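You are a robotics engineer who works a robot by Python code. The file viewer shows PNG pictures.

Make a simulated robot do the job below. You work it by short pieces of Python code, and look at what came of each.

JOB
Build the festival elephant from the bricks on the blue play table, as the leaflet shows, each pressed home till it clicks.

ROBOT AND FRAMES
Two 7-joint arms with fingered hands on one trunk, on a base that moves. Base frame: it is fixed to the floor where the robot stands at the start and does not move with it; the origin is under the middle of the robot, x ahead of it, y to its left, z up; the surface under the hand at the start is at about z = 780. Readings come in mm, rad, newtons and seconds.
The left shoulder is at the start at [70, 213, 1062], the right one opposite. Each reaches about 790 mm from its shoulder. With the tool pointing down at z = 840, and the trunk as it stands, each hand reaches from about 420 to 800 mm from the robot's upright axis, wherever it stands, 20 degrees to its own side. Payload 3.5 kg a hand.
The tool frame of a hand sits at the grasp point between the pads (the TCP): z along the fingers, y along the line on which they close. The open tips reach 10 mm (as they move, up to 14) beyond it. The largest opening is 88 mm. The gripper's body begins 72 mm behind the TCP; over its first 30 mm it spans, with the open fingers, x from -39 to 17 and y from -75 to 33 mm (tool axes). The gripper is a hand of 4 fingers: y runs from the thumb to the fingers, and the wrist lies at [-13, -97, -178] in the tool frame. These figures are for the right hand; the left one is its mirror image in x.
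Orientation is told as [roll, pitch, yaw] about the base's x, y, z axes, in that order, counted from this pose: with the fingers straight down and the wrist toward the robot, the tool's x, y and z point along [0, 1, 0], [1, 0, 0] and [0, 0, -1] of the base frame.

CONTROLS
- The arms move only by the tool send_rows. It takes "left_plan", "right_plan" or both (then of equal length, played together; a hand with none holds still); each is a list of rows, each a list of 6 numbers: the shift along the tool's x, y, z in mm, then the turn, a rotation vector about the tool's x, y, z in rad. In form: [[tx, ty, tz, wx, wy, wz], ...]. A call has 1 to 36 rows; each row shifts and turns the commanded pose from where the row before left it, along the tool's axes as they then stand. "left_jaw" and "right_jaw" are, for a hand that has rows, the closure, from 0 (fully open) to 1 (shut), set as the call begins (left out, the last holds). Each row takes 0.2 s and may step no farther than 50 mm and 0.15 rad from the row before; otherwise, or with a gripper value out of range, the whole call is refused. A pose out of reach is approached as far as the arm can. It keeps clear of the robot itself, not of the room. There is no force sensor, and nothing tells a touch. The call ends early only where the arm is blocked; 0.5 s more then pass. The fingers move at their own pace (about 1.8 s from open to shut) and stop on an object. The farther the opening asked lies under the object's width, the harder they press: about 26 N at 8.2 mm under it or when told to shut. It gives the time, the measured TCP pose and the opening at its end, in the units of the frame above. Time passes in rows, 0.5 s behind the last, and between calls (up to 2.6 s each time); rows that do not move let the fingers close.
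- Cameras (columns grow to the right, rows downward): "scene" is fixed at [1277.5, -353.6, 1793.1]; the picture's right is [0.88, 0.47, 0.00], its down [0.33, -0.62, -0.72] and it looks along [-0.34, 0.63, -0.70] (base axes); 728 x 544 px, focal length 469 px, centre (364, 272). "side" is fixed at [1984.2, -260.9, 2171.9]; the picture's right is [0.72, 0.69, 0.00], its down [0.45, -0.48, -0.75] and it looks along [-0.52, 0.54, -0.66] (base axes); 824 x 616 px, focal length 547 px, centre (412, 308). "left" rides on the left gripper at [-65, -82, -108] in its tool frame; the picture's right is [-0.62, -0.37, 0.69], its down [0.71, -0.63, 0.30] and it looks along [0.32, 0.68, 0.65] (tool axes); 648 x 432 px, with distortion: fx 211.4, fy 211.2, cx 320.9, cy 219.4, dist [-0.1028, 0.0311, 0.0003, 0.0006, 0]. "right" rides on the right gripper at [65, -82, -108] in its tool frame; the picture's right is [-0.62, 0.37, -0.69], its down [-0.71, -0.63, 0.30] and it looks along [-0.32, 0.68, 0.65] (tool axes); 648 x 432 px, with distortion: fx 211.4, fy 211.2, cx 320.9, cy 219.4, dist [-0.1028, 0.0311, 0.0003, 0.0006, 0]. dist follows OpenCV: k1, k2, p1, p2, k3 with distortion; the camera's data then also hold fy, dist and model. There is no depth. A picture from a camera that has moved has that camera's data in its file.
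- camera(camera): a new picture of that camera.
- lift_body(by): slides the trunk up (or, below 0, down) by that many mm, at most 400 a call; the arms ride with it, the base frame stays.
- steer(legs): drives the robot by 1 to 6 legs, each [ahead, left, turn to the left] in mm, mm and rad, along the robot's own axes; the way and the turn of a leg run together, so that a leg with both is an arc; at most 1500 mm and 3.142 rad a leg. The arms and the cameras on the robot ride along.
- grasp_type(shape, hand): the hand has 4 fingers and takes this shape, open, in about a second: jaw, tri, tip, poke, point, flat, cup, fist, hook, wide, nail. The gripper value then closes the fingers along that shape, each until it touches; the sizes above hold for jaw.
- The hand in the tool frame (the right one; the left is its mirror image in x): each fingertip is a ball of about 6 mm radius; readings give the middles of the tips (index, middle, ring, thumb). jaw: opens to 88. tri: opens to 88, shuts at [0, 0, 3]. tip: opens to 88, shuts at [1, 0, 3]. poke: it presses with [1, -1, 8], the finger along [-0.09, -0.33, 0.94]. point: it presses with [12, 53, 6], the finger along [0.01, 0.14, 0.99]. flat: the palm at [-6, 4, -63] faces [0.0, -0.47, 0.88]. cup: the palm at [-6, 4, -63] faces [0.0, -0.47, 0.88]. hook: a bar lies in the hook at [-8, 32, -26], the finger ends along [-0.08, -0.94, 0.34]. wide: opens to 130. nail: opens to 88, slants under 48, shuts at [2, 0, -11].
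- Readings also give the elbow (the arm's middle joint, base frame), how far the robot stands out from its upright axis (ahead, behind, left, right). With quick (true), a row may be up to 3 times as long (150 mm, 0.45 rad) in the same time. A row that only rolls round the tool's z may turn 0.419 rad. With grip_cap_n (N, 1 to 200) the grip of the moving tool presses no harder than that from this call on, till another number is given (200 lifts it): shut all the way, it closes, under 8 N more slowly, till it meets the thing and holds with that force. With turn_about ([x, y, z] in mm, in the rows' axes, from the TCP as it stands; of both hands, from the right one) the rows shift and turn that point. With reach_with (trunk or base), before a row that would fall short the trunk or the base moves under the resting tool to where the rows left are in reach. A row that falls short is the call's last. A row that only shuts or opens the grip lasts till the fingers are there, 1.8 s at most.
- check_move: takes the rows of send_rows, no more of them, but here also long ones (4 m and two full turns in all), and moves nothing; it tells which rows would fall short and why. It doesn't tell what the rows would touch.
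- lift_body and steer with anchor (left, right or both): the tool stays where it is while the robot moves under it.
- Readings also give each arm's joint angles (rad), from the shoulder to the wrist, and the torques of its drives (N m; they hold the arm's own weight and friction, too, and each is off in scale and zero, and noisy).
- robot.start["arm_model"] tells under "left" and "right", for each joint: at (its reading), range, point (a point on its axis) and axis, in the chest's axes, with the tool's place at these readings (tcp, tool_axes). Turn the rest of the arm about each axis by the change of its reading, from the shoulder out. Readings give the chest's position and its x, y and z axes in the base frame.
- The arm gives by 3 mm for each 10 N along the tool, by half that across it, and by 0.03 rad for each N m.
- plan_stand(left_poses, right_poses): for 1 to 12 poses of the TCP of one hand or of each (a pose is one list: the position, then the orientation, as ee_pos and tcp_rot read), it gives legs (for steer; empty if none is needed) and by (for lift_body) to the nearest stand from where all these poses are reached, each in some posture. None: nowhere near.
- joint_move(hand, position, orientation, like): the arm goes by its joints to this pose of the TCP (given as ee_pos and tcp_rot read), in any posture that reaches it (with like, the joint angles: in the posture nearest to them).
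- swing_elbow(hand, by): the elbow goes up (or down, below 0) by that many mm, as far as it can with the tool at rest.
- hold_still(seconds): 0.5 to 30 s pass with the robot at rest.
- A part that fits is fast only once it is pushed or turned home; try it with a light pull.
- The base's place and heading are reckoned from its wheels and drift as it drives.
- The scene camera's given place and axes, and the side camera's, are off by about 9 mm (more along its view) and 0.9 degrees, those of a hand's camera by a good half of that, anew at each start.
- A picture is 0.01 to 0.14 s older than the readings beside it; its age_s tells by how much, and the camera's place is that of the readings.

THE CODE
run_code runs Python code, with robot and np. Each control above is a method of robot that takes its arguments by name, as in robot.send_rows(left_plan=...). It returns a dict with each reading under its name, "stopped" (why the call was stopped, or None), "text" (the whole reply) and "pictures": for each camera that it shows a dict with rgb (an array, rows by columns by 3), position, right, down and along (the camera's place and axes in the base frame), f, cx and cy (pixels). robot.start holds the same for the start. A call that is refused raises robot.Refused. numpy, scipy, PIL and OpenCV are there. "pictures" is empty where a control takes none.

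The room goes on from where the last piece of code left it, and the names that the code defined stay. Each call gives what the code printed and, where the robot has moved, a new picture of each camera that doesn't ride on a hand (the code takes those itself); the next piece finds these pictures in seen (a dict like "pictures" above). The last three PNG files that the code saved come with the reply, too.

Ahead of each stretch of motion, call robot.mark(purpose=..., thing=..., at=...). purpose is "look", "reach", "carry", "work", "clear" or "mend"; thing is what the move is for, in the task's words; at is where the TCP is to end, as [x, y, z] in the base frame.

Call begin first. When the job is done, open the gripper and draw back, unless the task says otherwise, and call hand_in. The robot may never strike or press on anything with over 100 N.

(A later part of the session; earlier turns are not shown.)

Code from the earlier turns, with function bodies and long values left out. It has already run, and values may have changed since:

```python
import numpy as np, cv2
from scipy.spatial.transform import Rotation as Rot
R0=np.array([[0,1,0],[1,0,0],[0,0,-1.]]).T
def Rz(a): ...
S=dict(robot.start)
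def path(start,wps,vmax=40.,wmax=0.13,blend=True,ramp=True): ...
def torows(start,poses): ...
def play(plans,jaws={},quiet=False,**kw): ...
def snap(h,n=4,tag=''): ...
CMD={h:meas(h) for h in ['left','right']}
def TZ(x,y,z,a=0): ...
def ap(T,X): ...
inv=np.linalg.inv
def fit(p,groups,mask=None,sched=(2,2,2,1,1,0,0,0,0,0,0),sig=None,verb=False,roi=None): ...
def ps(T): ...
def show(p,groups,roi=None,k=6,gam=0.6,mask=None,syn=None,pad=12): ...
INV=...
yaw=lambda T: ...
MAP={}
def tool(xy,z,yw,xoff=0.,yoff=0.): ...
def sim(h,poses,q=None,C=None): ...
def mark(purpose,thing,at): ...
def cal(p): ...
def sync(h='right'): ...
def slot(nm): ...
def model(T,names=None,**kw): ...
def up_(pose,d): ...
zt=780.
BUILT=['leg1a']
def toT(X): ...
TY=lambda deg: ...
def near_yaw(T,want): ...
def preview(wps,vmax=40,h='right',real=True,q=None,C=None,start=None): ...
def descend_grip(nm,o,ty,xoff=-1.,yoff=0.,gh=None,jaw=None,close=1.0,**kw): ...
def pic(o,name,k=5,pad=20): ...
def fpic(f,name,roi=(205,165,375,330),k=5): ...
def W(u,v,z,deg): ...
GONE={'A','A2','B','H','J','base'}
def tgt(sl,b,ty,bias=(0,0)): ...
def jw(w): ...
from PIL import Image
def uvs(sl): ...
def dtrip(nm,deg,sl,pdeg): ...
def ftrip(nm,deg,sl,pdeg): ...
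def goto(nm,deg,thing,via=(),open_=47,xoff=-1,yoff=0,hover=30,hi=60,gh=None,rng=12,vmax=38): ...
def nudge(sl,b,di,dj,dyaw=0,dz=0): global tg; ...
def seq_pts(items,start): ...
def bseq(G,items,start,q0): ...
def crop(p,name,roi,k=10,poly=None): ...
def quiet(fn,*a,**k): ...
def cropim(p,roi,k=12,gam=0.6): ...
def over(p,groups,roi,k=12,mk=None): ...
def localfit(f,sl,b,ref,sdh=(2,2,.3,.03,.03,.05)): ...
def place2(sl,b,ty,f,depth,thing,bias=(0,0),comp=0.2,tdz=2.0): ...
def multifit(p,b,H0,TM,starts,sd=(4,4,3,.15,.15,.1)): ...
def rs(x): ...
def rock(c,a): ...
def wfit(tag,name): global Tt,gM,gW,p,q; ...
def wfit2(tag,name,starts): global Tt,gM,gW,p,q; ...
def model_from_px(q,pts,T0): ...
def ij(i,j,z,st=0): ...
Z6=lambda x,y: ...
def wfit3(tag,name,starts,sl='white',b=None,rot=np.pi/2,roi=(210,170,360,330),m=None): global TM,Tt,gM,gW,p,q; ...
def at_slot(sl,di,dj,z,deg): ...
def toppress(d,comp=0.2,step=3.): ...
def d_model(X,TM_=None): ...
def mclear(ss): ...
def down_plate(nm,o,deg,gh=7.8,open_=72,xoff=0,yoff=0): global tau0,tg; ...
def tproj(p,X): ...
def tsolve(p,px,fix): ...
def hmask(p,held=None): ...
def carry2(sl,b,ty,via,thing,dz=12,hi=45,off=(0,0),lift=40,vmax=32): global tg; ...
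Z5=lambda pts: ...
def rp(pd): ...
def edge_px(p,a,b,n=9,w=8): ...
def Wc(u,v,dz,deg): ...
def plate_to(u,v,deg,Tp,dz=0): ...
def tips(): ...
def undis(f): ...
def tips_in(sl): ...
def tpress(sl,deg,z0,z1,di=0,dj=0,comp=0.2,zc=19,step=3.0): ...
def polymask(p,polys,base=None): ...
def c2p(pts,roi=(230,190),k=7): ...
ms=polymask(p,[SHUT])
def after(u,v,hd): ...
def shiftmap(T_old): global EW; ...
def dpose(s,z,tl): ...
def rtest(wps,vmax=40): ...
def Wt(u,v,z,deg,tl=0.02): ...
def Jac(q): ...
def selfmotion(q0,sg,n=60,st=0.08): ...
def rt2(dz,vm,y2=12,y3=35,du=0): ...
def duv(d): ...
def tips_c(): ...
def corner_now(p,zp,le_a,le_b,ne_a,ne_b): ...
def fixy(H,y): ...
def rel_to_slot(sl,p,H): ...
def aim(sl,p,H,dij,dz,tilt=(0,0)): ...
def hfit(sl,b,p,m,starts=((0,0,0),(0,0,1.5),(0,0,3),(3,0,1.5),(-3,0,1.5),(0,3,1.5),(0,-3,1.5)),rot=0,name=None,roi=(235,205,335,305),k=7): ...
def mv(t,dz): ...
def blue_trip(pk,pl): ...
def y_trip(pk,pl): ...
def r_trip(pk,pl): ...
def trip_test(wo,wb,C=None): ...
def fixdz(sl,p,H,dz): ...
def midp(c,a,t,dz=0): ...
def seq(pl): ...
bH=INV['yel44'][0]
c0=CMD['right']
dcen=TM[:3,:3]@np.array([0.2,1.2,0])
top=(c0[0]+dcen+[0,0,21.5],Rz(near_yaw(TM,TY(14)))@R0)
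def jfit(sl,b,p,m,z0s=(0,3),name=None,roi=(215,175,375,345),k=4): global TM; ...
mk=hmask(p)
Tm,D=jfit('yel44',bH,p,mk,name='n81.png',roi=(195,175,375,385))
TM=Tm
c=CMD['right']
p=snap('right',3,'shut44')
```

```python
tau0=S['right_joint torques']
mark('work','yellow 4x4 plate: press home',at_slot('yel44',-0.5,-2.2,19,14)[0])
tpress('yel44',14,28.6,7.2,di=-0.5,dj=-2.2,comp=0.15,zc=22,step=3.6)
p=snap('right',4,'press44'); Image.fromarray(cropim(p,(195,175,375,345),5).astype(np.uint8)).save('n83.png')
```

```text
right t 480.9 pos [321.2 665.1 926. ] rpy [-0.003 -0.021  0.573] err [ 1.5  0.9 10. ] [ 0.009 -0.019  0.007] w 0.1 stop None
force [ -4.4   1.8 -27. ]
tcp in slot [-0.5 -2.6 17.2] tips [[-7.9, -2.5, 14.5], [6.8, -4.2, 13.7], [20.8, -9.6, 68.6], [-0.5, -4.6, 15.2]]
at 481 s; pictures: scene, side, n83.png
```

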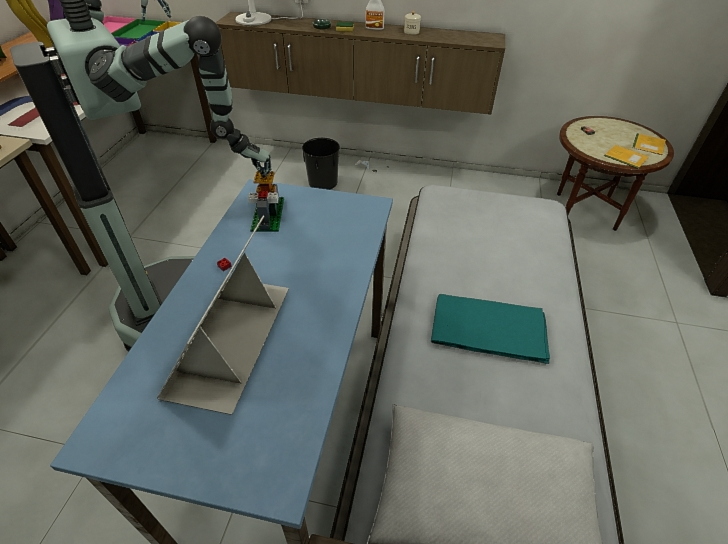

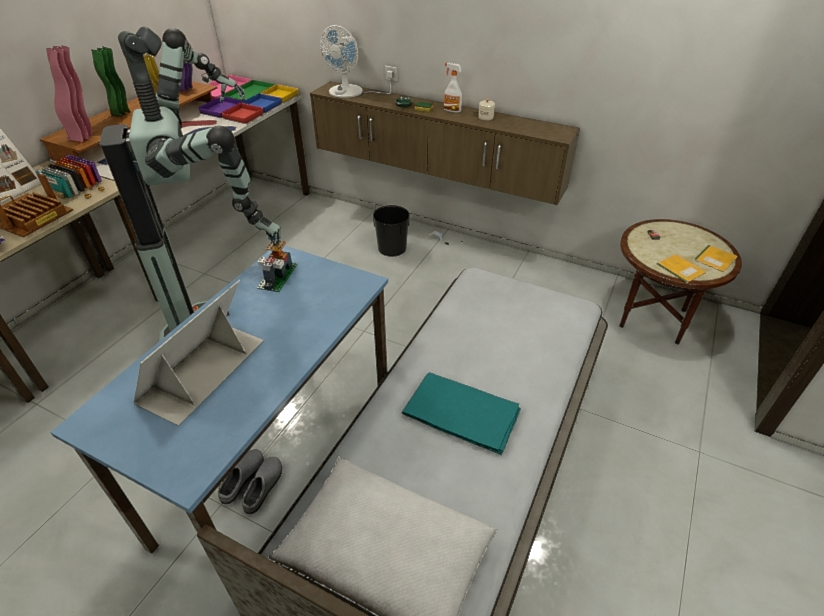

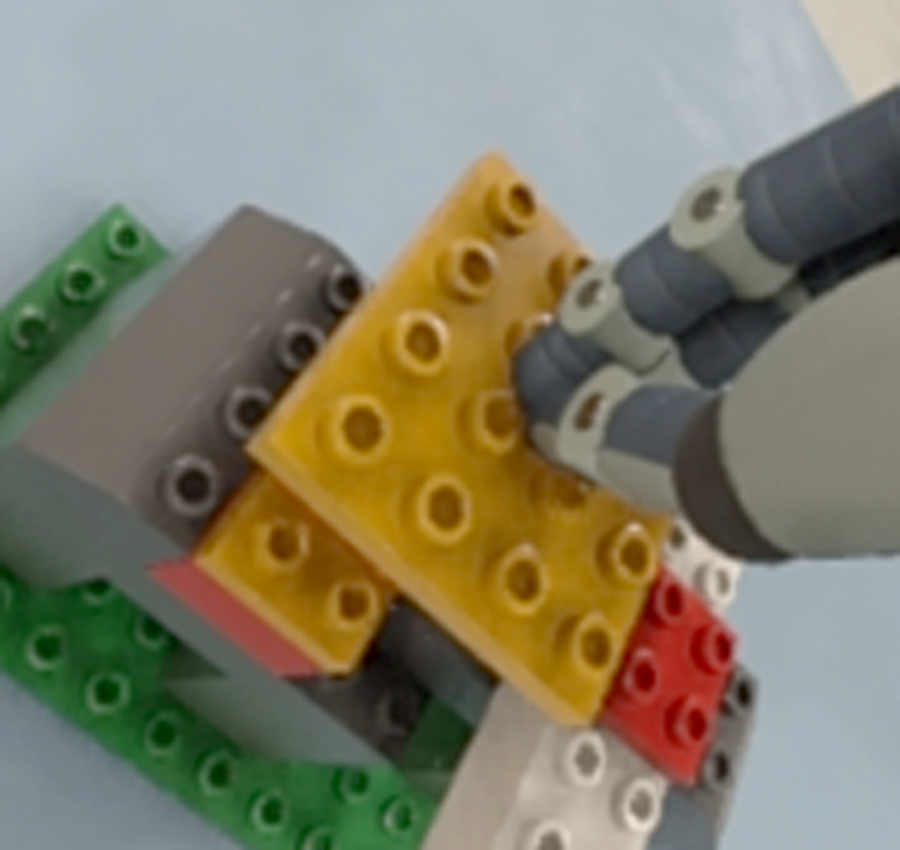

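```python
def polymask(polys,base=None):
    m=np.zeros((432,648),np.uint8)
    for P_ in polys: cv2.fillPoly(m,[np.round(np.array(P_)).astype(np.int32)],1)
    return m
print(ms.dtype, ms.shape, ms.max(), mk.dtype, mk.max())
cr=lambda x,y:(195+x/5,175+y/5)
m4=polymask([[cr(500,350),cr(545,300),cr(560,250),cr(610,240),cr(660,200),cr(700,150),cr(900,60),(648,100),(648,400),cr(900,575),cr(735,575),cr(660,530),cr(560,485),cr(505,440)]]).astype(ms.dtype)
Tm,D=jfit('yel44',bH,p,m4,z0s=(0,1.5,3),name='n84.png',roi=(195,175,375,385))
```

```text
uint8 (432, 648) 1 uint8 1
0 model (340.19 638.17 782.78) yaw -57.62 pitch 0.08 roll -0.16 | D [ 0.01 -0.03 -0.3 ] [-0.07 -0.41 -0.47] rms 5.18
1.5 model (340.18 638.17 782.78) yaw -57.62 pitch 0.08 roll -0.16 | D [ 0.01 -0.04 -0.3 ] [-0.07 -0.4  -0.46] rms 5.18
3 model (340.19 638.17 782.78) yaw -57.62 pitch 0.08 roll -0.15 | D [-0.01 -0.04 -0.27] [-0.05 -0.39 -0.46] rms 5.17
at 481 s; pictures: n84.png
```

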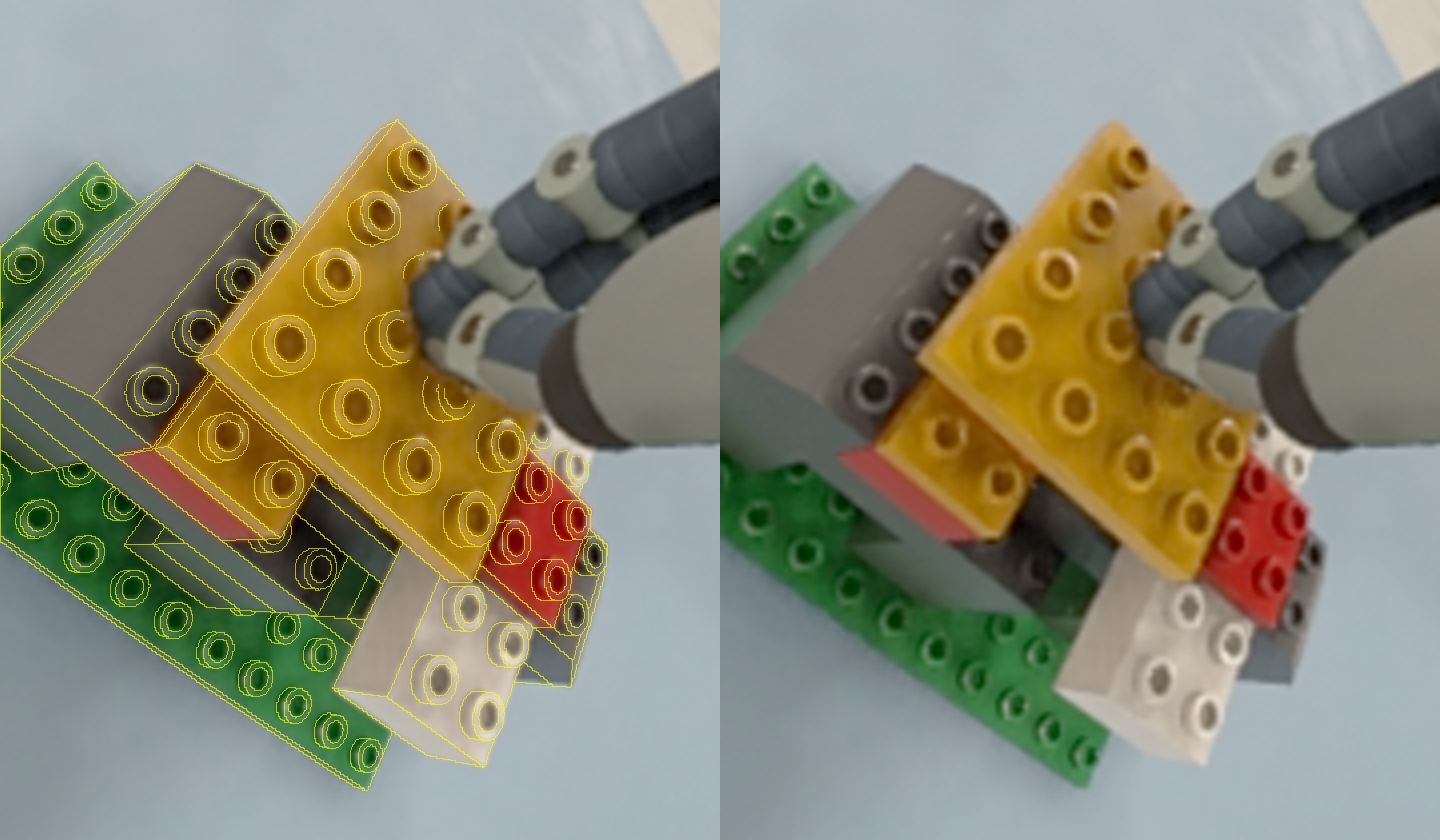

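```python
BUILT.append('yel44'); TM=TZ(*Tm[:2,3],zt,yaw(Tm))
print(len(BUILT), ps(TM), toT(MAP['red22'][:3,3]).round(1), np.degrees(yaw(MAP['red22'])-TY(0)))
g=tool(MAP['red22'][:2,3],zt+16,near_yaw(MAP['red22'],TY(57)),-1,0)
print(np.degrees(near_yaw(MAP['red22'],TY(57))-TY(0)))
st=at_slot('yel44',0,-1,42,14)
for via in ([W(125,880,960,28),W(100,750,905,50)],[W(120,860,960,35),W(100,760,900,60)],[W(110,800,940,60)],[W(115,850,955,40),W(100,760,900,70)]):
    wp=via+[up_(g,62),up_(g,30)]
    ss=preview(wp,38,start=st,real=False); print(mclear(ss))
    P=path(st,wp,38); P=[st]+P
    print(robot.check_move(right_plan=torows(CMD['right'],P[:36]))['text'].split('\n')[0][:200])
    print([round(o['q'][1],2) for o in ss],[round(o['leaf']) for o in ss])
```

```text
19 (340.19 638.17 780.00) yaw -57.62 pitch 0.00 roll 0.00 [104.4 647.2 780. ] -33.231458670614614
56.7685413293854
rows 11 e 0 leaf 43 self 120 q [ 2.8   1.46 -1.47  1.55 -0.89 -0.21 -1.63] q4max 2.38 worst leaf (43, 1) lowest arm z 964
[24, 30, 40, 41, 40, 54, 72, 96, 125, 139, 135]
every row is in reach
[np.float64(0.66), np.float64(0.86), np.float64(0.96), np.float64(1.01), np.float64(1.05), np.float64(1.09), np.float64(1.15), np.float64(1.22), np.float64(1.3), np.float64(1.42), np.float64(1.46)] [303, 275, 246, 216, 187, 160, 132, 100, 68, 45, 43]
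rows 12 e 0 leaf 43 self 119 q [ 2.81  1.46 -1.48  1.55 -0.89 -0.21 -1.63] q4max 2.39 worst leaf (43, 1) lowest arm z 964
[23, 27, 36, 48, 43, 40, 53, 68, 94, 124, 139, 135]
every row is in reach
[np.float64(0.65), np.float64(0.84), np.float64(0.93), np.float64(0.96), np.float64(1.01), np.float64(1.06), np.float64(1.12), np.float64(1.18), np.float64(1.24), np.float64(1.31), np.float64(1.42), np.float64(1.46)] [305, 281, 257, 232, 205, 178, 152, 126, 99, 68, 45, 43]
rows 13 e 0 leaf 43 self 118 q [ 2.77  1.46 -1.44  1.54 -0.9  -0.21 -1.63] q4max 2.34 worst leaf (43, 1) lowest arm z 964
[20, 19, 19, 28, 41, 46, 49, 58, 74, 96, 125, 139, 135]
every row is in reach
[np.float64(0.65), np.float64(0.82), np.float64(0.93), np.float64(0.97), np.float64(0.97), np.float64(0.97), np.float64(0.98), np.float64(1.05), np.float64(1.13), np.float64(1.21), np.float64(1.3), np.float64(1.42), np.float64(1.46)] [307, 286, 264, 242, 221, 202, 181, 153, 126, 99, 68, 45, 43]
rows 13 e 0 leaf 43 self 118 q [ 2.8   1.46 -1.47  1.55 -0.89 -0.21 -1.63] q4max 2.38 worst leaf (43, 1) lowest arm z 964
[22, 24, 29, 43, 46, 40, 40, 50, 67, 92, 123, 139, 135]
every row is in reach
[np.float64(0.65), np.float64(0.84), np.float64(0.94), np.float64(0.95), np.float64(0.98), np.float64(1.02), np.float64(1.06), np.float64(1.11), np.float64(1.17), np.float64(1.23), np.float64(1.31), np.float64(1.42), np.float64(1.46)] [306, 284, 260, 238, 216, 193, 172, 151, 126, 99, 71, 45, 43]
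at 481 s; pictures: scene, side
```

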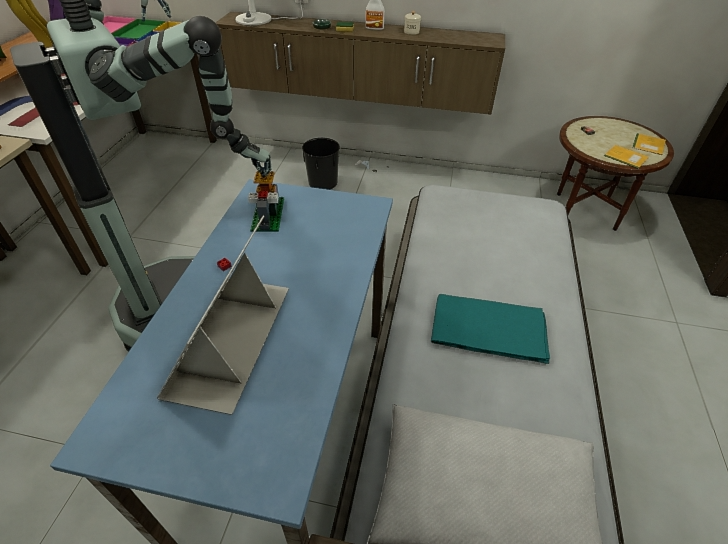

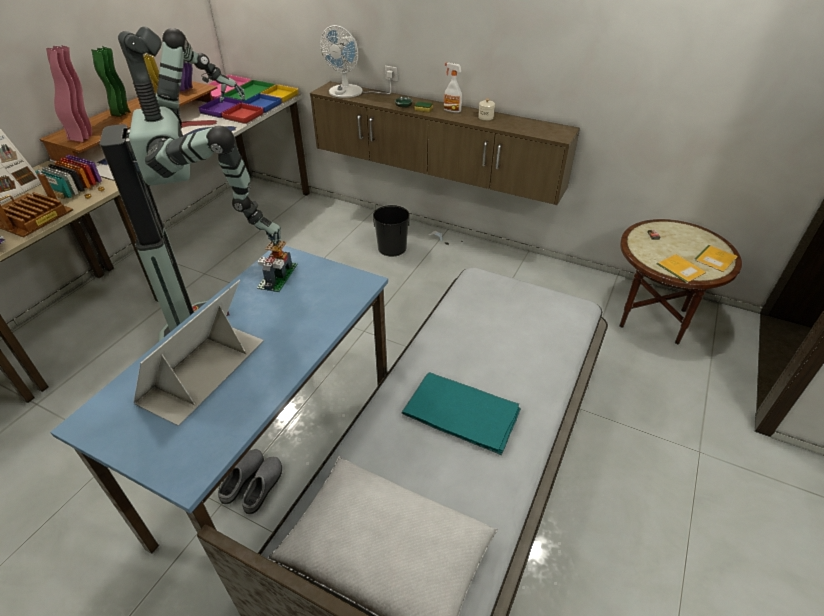

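```python
via=[W(125,880,960,28),W(100,750,905,50)]
P1=[st]+path(st,via+[up_(g,62),up_(g,30)],38)+[up_(g,15),g]
bR=INV['red22'][0]
for deg,vb in ((14,[W(100,740,910,50),W(125,870,975,28)]),(104,[W(100,740,910,70),W(125,870,975,92)])):
    e=at_slot('red22',0,0,16,deg)
    P2=path(g,[up_(g,45)]+vb+[up_(e,32),up_(e,12)],40)+[up_(e,0),up_(e,-10)]
    PP=P1+P2
    print(deg,len(PP),robot.check_move(right_plan=torows(CMD['right'],PP[:36]))['text'].split('\n')[0][:200])
    ss=sim('right',PP)
    print('e',max(o['e'] for o in ss),'leaf',min(o['leaf'] for o in ss),'self',min(o['self'] for o in ss))
    print(ss[len(P1)-1]['q'].round(2),ss[-1]['q'].round(2)); print(mclear(ss))
print([j['range'] for j in robot.start['arm_model']['right']['joints']] if 'joints' in robot.start['arm_model']['right'] else robot.start['arm_model']['right'].keys())
```

```text
14 28 every row is in reach
e 0.18326859301977294 leaf 34.71308962376746 self 109.84742752302157
[ 2.83  1.56 -1.46  1.45 -0.85 -0.22 -1.64] [2.16 0.6  0.03 2.23 0.43 0.79 0.13]
[21, 24, 30, 40, 41, 40, 54, 72, 96, 125, 139, 135, 131, 129, 132, 131, 104, 83, 68, 52, 54, 59, 48, 39, 24, 13, 1, -8]
104 28 every row is in reach
e 0.18326859301977294 leaf 34.71308962376746 self 109.84742752302157
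[ 2.83  1.56 -1.46  1.45 -0.85 -0.22 -1.64] [ 2.25  0.92 -0.2   1.82 -0.28 -0.37 -1.81]
[21, 24, 30, 40, 41, 40, 54, 72, 96, 125, 139, 135, 131, 129, 132, 131, 103, 82, 68, 49, 52, 49, 45, 39, 24, 13, 1, -8]
dict_keys(['at', 'range', 'point', 'axis', 'slides', 'tcp', 'tool_axes'])
at 481 s; pictures: scene, side
```

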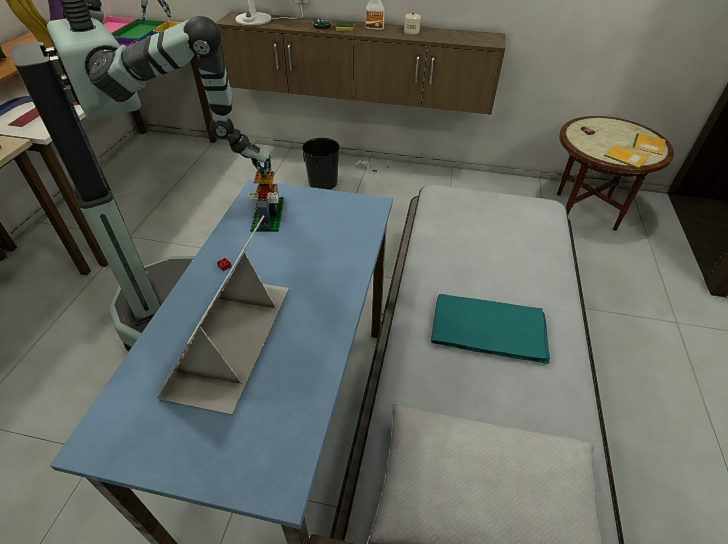

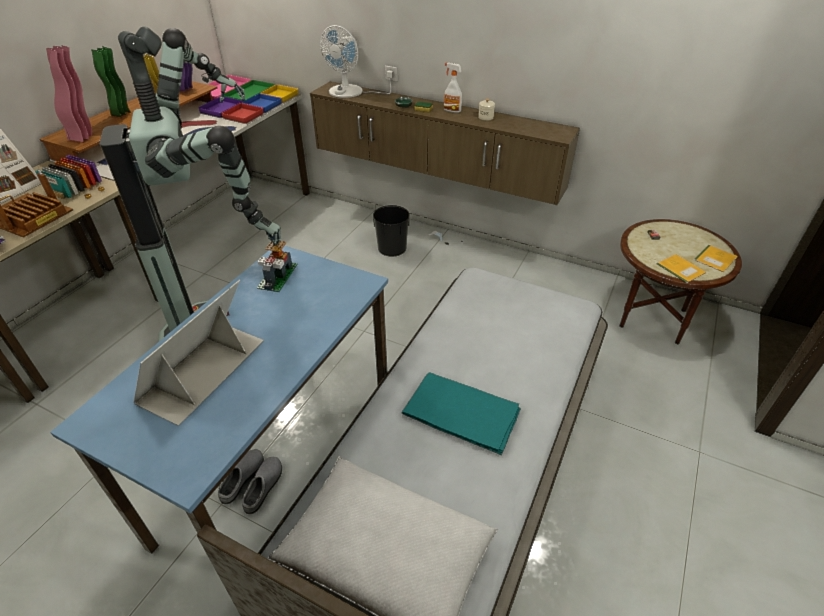

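```python
mark('clear','yellow 4x4 plate',st[0])
a1=at_slot('yel44',-0.5,-2.2,22,14)
r=play({'right':[a1,st]})
p=snap('right',3,'after44')
o=goto('red22',57,'red 2x2 brick',via=via,open_=47,hover=30,hi=62,gh=16)
pic(o,'n85.png',k=5,pad=40)
```

```text
right t 481.9 pos [321.9 663.5 948.8] rpy [-0.004 -0.007  0.571] err [-0.5 -0.8  0.4] [ 0.    -0.008  0.006] w 0.1 stop None
rows 11 e 0 leaf 43 self 121 q [ 2.82  1.46 -1.49  1.54 -0.9  -0.21 -1.63] q4max 2.39 worst leaf (43, 1) lowest arm z 964
every row is in reach
right t 484.6 pos [388.8 364.7 825.7] rpy [-3.000e-03 -1.000e-03  1.329e+00] err [ 1.6 -0.3 -0.3] [ 0.    -0.003  0.003] w 46.9 stop None
[2.515, 1.457, -1.234, 1.518, -0.948, -0.194, -1.6]
259 red22 (396.48 360.83 778.68) yaw -13.58 pitch -0.19 roll -0.18 rms 4.7 last 0.03
  in tool (-8.25 -1.97 47.04) yaw 179.73 pitch 0.02 roll 179.77
at 485 s; pictures: scene, side, n85.png
```

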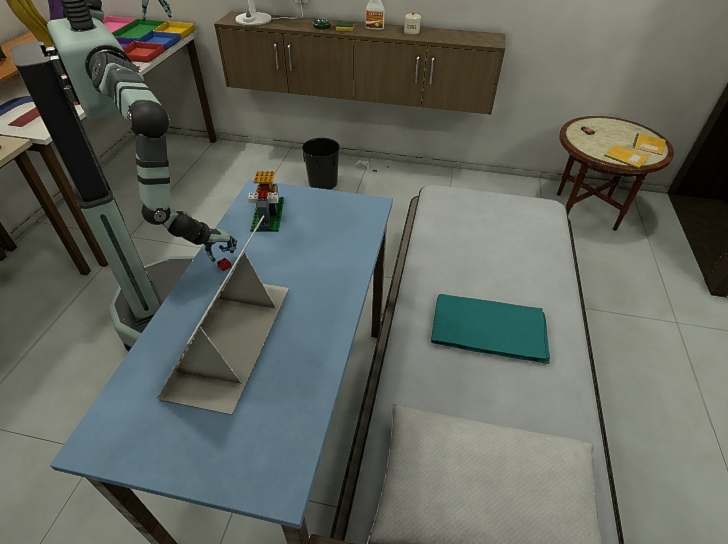

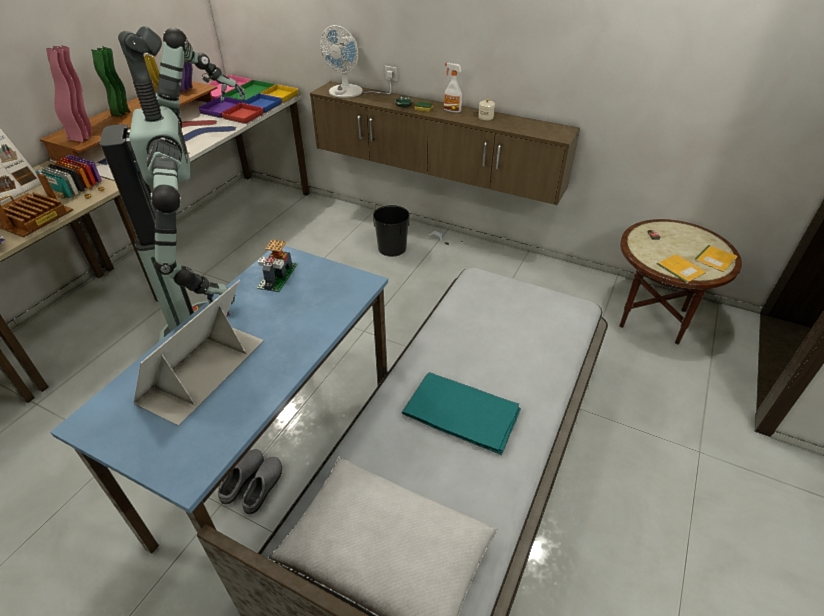

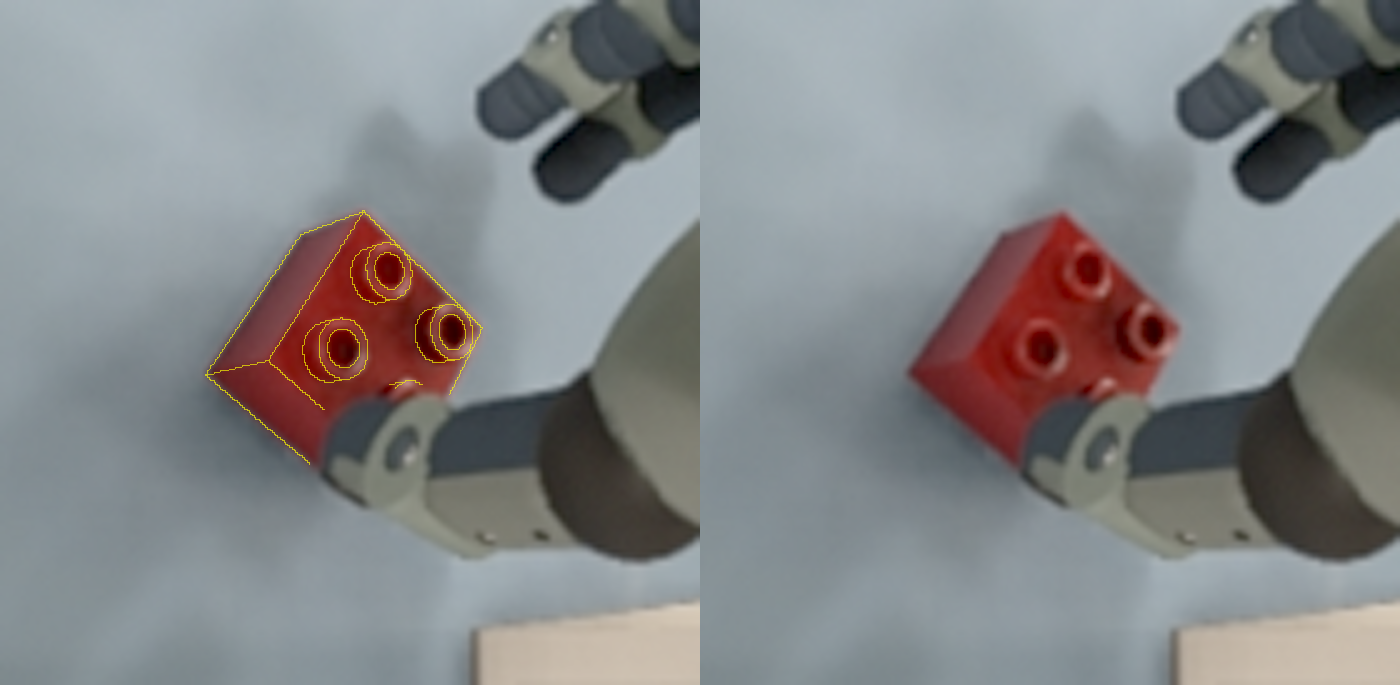

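```python
print(o.keys())
pp=o.get('p',None) or o.get('q')
Image.fromarray(np.asarray(pp['rgb']).astype(np.uint8)).resize((1296,864),Image.LANCZOS).save('n86.png')
Tr=o['T'] if 'T' in o else o['g']['T']
print(toT(Tr[:3,3]).round(1))
g2=tool(Tr[:2,3],zt+16,near_yaw(Tr,TY(57)),-1,0)
print(rtest([up_(g2,15),g2,up_(g2,-2)],10))
ss=preview([up_(g2,15),g2],10)
print([round(x['leaf']) for x in ss])
```

```text
dict_keys(['P', 'pic', 'nm', 'Tc', 'Rq', 'H', 'g', 'rms', 'G', 'q', 'mk', 'p', 'T', 'tool'])
[111.  640.7 778.7]
('every row is in reach', 'sim e 0 self 174', [2.55, 1.57, -1.17, 1.39, -0.85, -0.26, -1.62])
rows 5 e 0 leaf 26 self 174 q [ 2.55  1.57 -1.18  1.39 -0.85 -0.26 -1.62] q4max 1.51 worst leaf (26, 6) lowest arm z 934
every row is in reach
[40, 36, 31, 28, 26]
at 485 s; pictures: scene, side, n86.png
```

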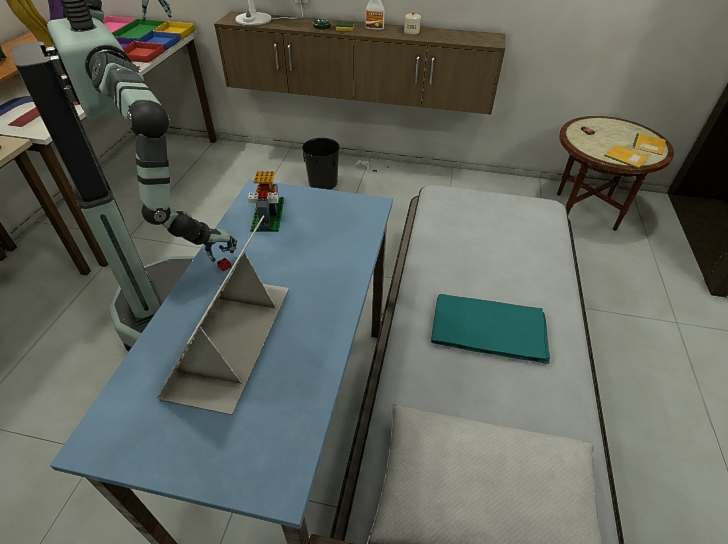

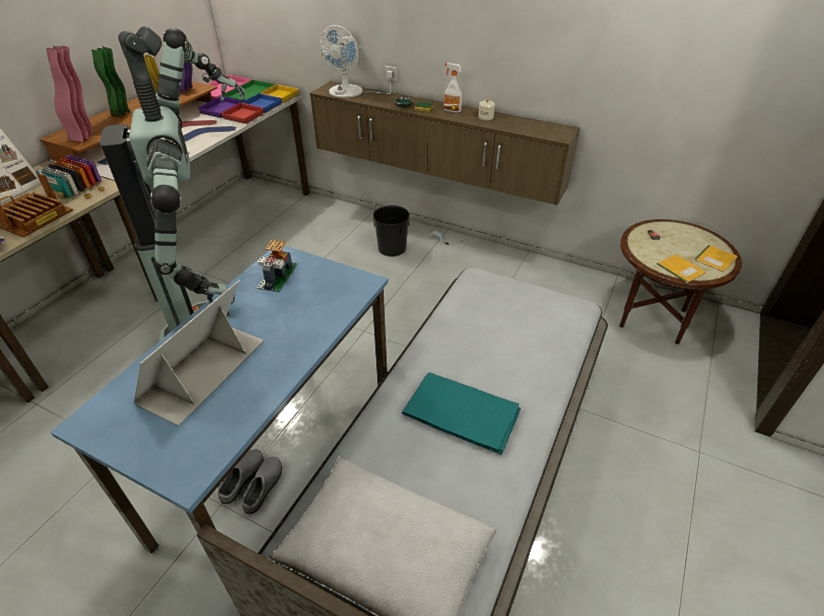

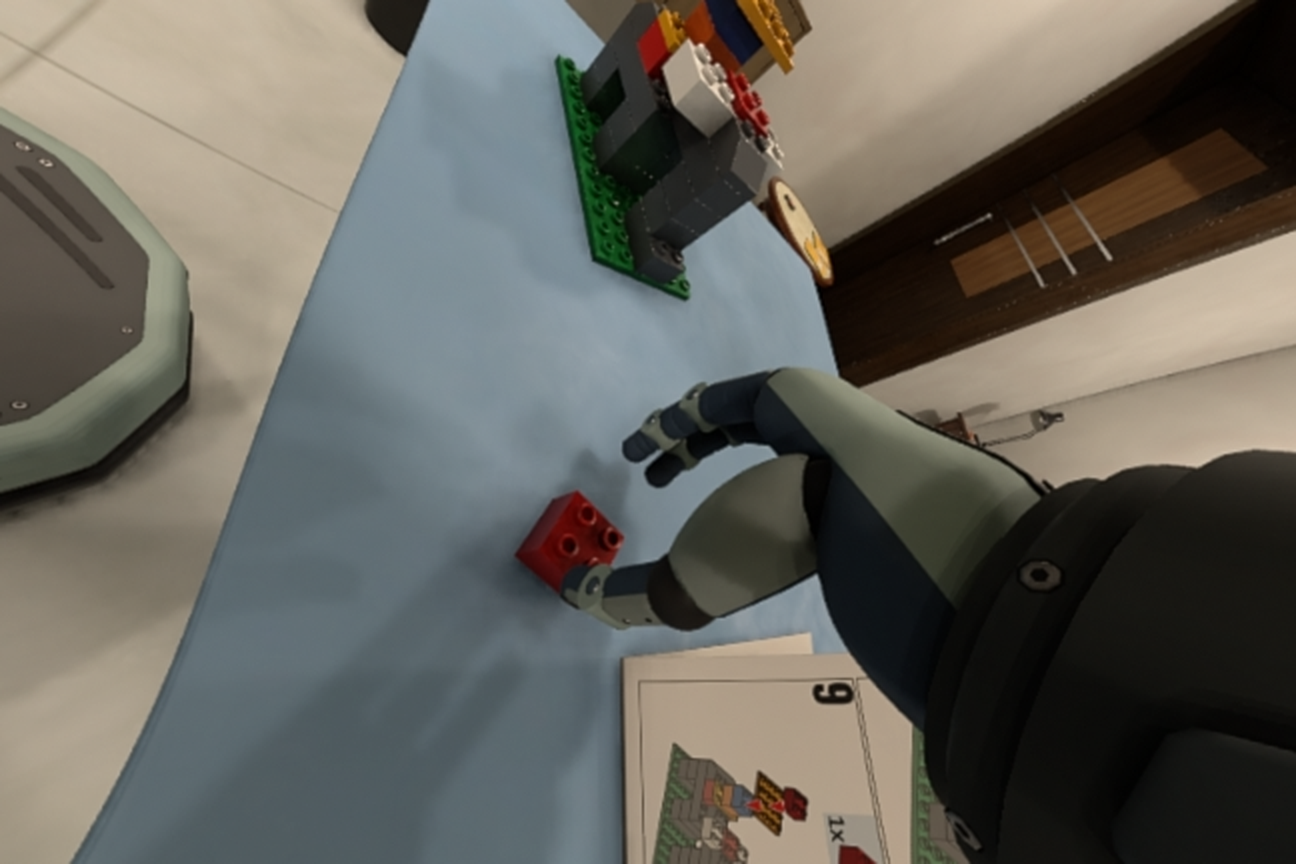

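```python
p0=o['p']
pts=np.array([[[311.3,329.0]],[[311.3,420.]]],np.float64)
K=np.array([[211.4,0,320.9],[0,211.2,219.4],[0,0,1]]);dist=np.array([-0.1028,0.0311,0.0003,0.0006,0])
un=cv2.undistortPoints(pts,K,dist).reshape(-1,2)
for u_ in un:
    d=np.array(p0['right'])*u_[0]+np.array(p0['down'])*u_[1]+np.array(p0['along']); C=np.array(p0['position'])
    X=C+d*(782-C[2])/d[2]; print(toT(X).round(1))
im=Image.fromarray(np.asarray(p0['rgb']).astype(np.uint8)).crop((310,335,460,432)).rotate(90,expand=True).resize((97*7,150*7),Image.BICUBIC); im.save('n87.png')
```

```text
[141.  596.5 782. ]
[139.6 529.6 782. ]
at 485 s; pictures: n87.png
```

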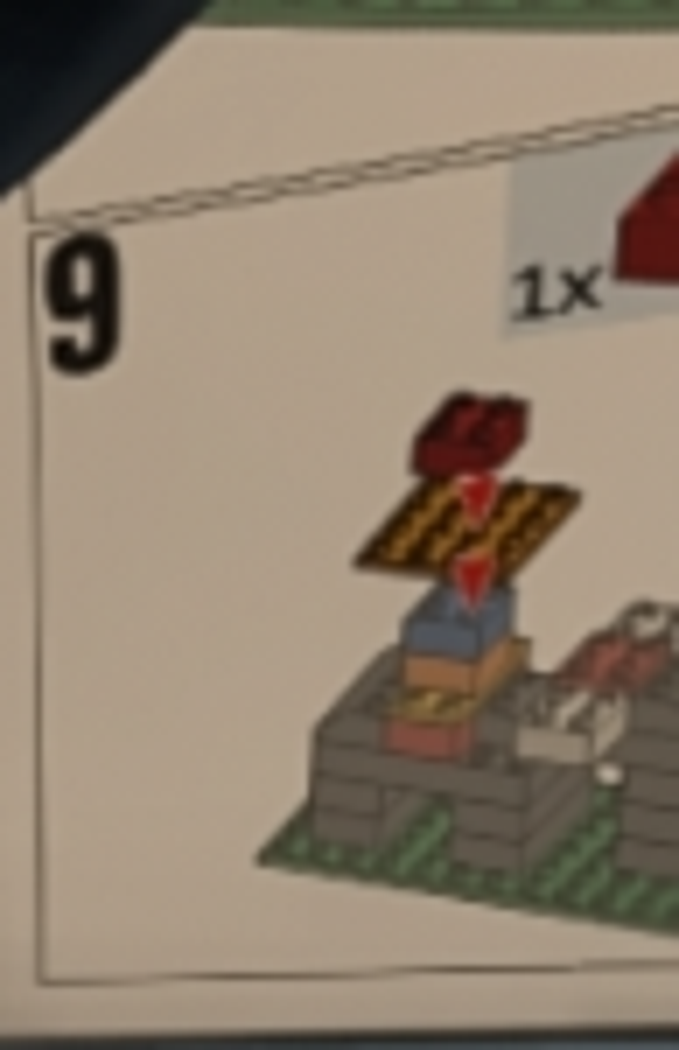

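```python
HELD,oh=descend_grip('red22',o,TY(57),xoff=-1,yoff=0,gh=16,jaw=jw(47),close=1.0,n=2,grip_cap_n=15)
print(HELD.round(3), S['right_width'], S['right_fingertips'], S['right_joint angles'])
pic(oh,'n88.png',k=5,pad=30)
```

```text
right t 485.8 pos [396.  361.5 794.4] rpy [-1.000e-03 -1.000e-03  1.335e+00] err [ 0.5  0.4 -0.3] [ 0.001 -0.001  0.001] w 46.9 stop None
260 red22 (396.92 361.17 778.69) yaw -13.72 pitch -0.13 roll 0.31 rms 5.1 last 0.01
  in tool (-0.95 -0.12 15.71) yaw -179.79 pitch 0.07 roll -179.75
right t 487.3 pos [396.  361.1 794.6] rpy [-1.000e-03  1.000e-03  1.335e+00] err [ 0.5  0.  -0.1] [-0.001 -0.001  0.001] w 27.3 stop None
[[7.8, 19.5, 2.9], [-7.5, 19.2, 3.6], [-21.2, -6.1, -47.4], [-0.5, -20.4, 2.1]]
held (-1.08 1.82 15.76) yaw 178.85 pitch 0.35 roll 179.19 rms 3.4 [0.12 0.15 0.18]
[[-1.0000e+00  2.0000e-02  6.0000e-03 -1.0820e+00]
 [ 2.0000e-02  1.0000e+00  1.4000e-02  1.8150e+00]
 [-6.0000e-03  1.4000e-02 -1.0000e+00  1.5756e+01]
 [ 0.0000e+00  0.0000e+00  0.0000e+00  1.0000e+00]] 27.3 [[7.8, 19.5, 2.9], [-7.5, 19.2, 3.6], [-21.2, -6.1, -47.4], [-0.5, -20.4, 2.1]] [2.546, 1.576, -1.168, 1.382, -0.852, -0.26, -1.62]
at 487 s; pictures: scene, side, n88.png
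```

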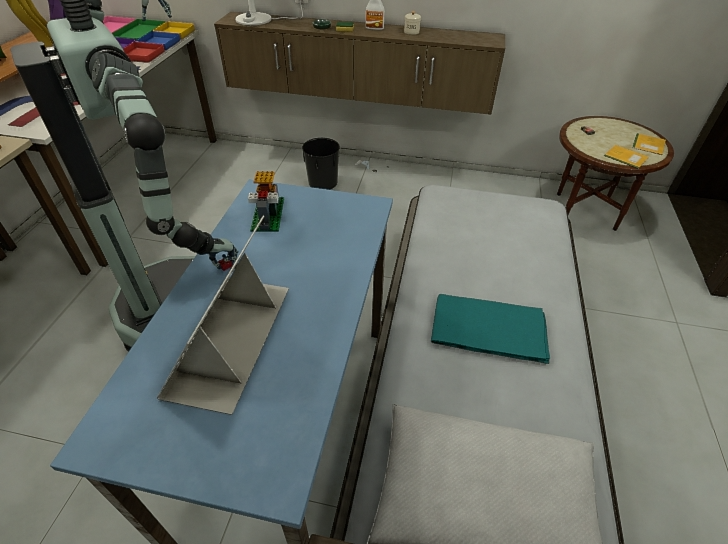

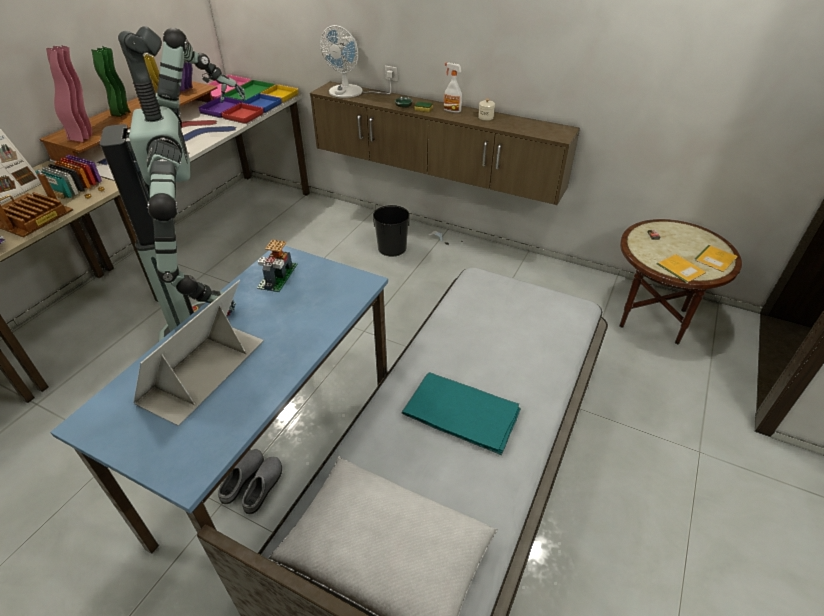

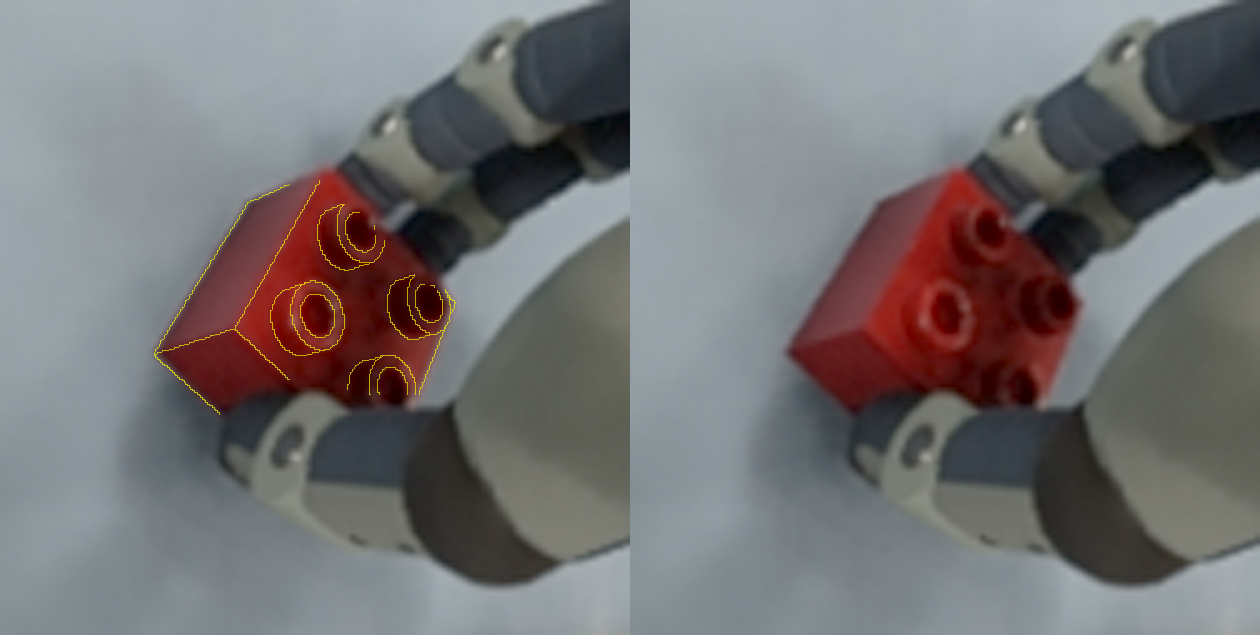

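```python
GONE.add('red22'); sync()
tR=tgt('red22',bR,TY(14))
vb=[W(100,735,915,48),W(122,865,980,27)]
wp=[up_(CMD['right'],40)]+vb+[up_(tR,38),up_(tR,12)]
ss=preview(wp,36); print(mclear(ss),[round(x['leaf']) for x in ss])
cube=np.array([[x,y,0] for x in (-16,0,16) for y in (-16,0,16)],float)
for p_,R_ in path(CMD['right'],wp,36):
    T=np.eye(4);T[:3,:3]=R_;T[:3,3]=p_
    print(toT(p_).round(0), round(float(d_model(ap(T@HELD,cube)).min()),1))
```

```text
rows 13 e 0 leaf 33 self 60 q [ 2.16  0.11 -0.29  2.29  0.06  0.74  0.39] q4max 2.43 worst leaf (33, 6) lowest arm z 950
every row is in reach
[136, 136, 112, 92, 80, 64, 57, 63, 61, 50, 43, 23, 13] [33, 49, 77, 106, 135, 162, 189, 216, 244, 272, 300, 318, 317]
[111. 641. 812.] 168.2
[109. 653. 844.] 158.0
[106. 680. 868.] 139.1
[103. 706. 890.] 121.5
[101. 734. 913.] 98.2
[105. 764. 930.] 74.9
[110. 796. 945.] 61.7
[116. 827. 961.] 61.8
[121. 858. 975.] 55.2
[128. 893. 976.] 43.1
[135. 927. 970.] 37.6
[140. 952. 951.] 18.3
[140. 953. 940.] 7.7
at 487 s; pictures: scene, side
```

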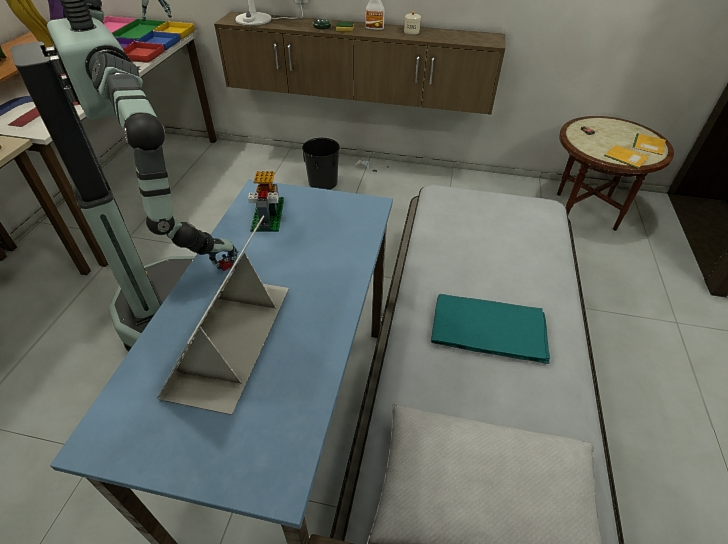

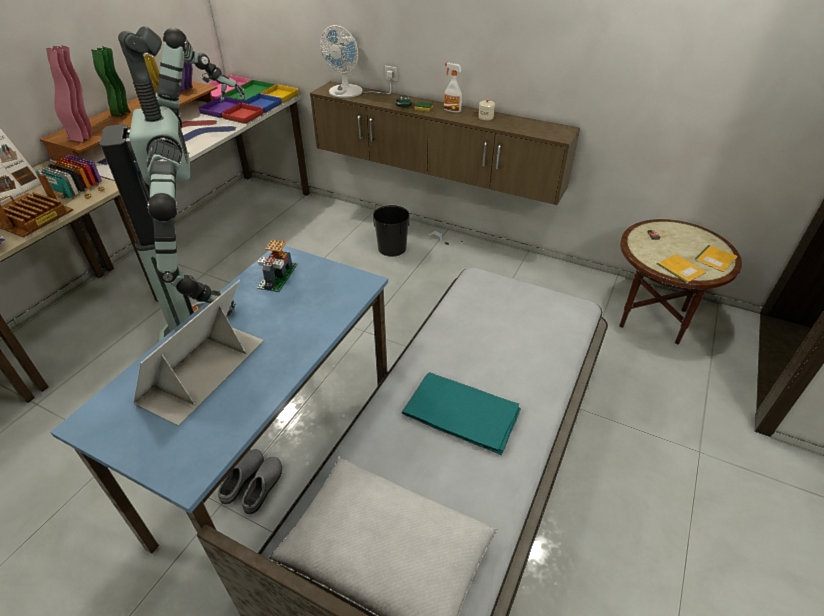

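```python
f=carry2('red22',bR,TY(14),vb,'red 2x2 brick',dz=12.5,hi=38,lift=40,vmax=36)
fpic(f,'n89.png',roi=(205,175,385,385),k=4)
print(HELD.round(3), S['right_fingertips'])
```

```text
rows 13 e 0 leaf 33 self 60 q [ 2.17  0.11 -0.29  2.29  0.06  0.74  0.39] q4max 2.43 worst leaf (33, 6) lowest arm z 950
every row is in reach
right t 490.4 pos [320.8 663.  943.3] rpy [ 0.004 -0.01   0.543] err [-0.3 -1.7  2.4] [ 0.    -0.001 -0.002] w 25.9 stop None
[2.169, 0.12, -0.302, 2.304, 0.033, 0.757, 0.368] 25.9
model (340.40 637.17 783.23) yaw -57.70 pitch -0.18 roll -0.12 [0.03 0.03 0.04] rms 5.5 last 0.01
held (-0.90 1.49 15.52) yaw 179.81 pitch 0.28 roll 178.72 [0.3  0.09 0.24]
brick vs slot: di 0.63 dj -1.43 dz 11.95 yaw -1.00 tilt i -0.59 j 0.14
[[-1.0000e+00  3.0000e-03  5.0000e-03 -9.0300e-01]
 [ 3.0000e-03  1.0000e+00  2.2000e-02  1.4880e+00]
 [-5.0000e-03  2.2000e-02 -1.0000e+00  1.5524e+01]
 [ 0.0000e+00  0.0000e+00  0.0000e+00  1.0000e+00]] [[6.7, 18.4, 4.1], [-7.3, 19.0, 2.9], [-20.3, -4.0, -55.0], [1.3, -20.1, 2.1]]
at 490 s; pictures: scene, side, n89.png
```

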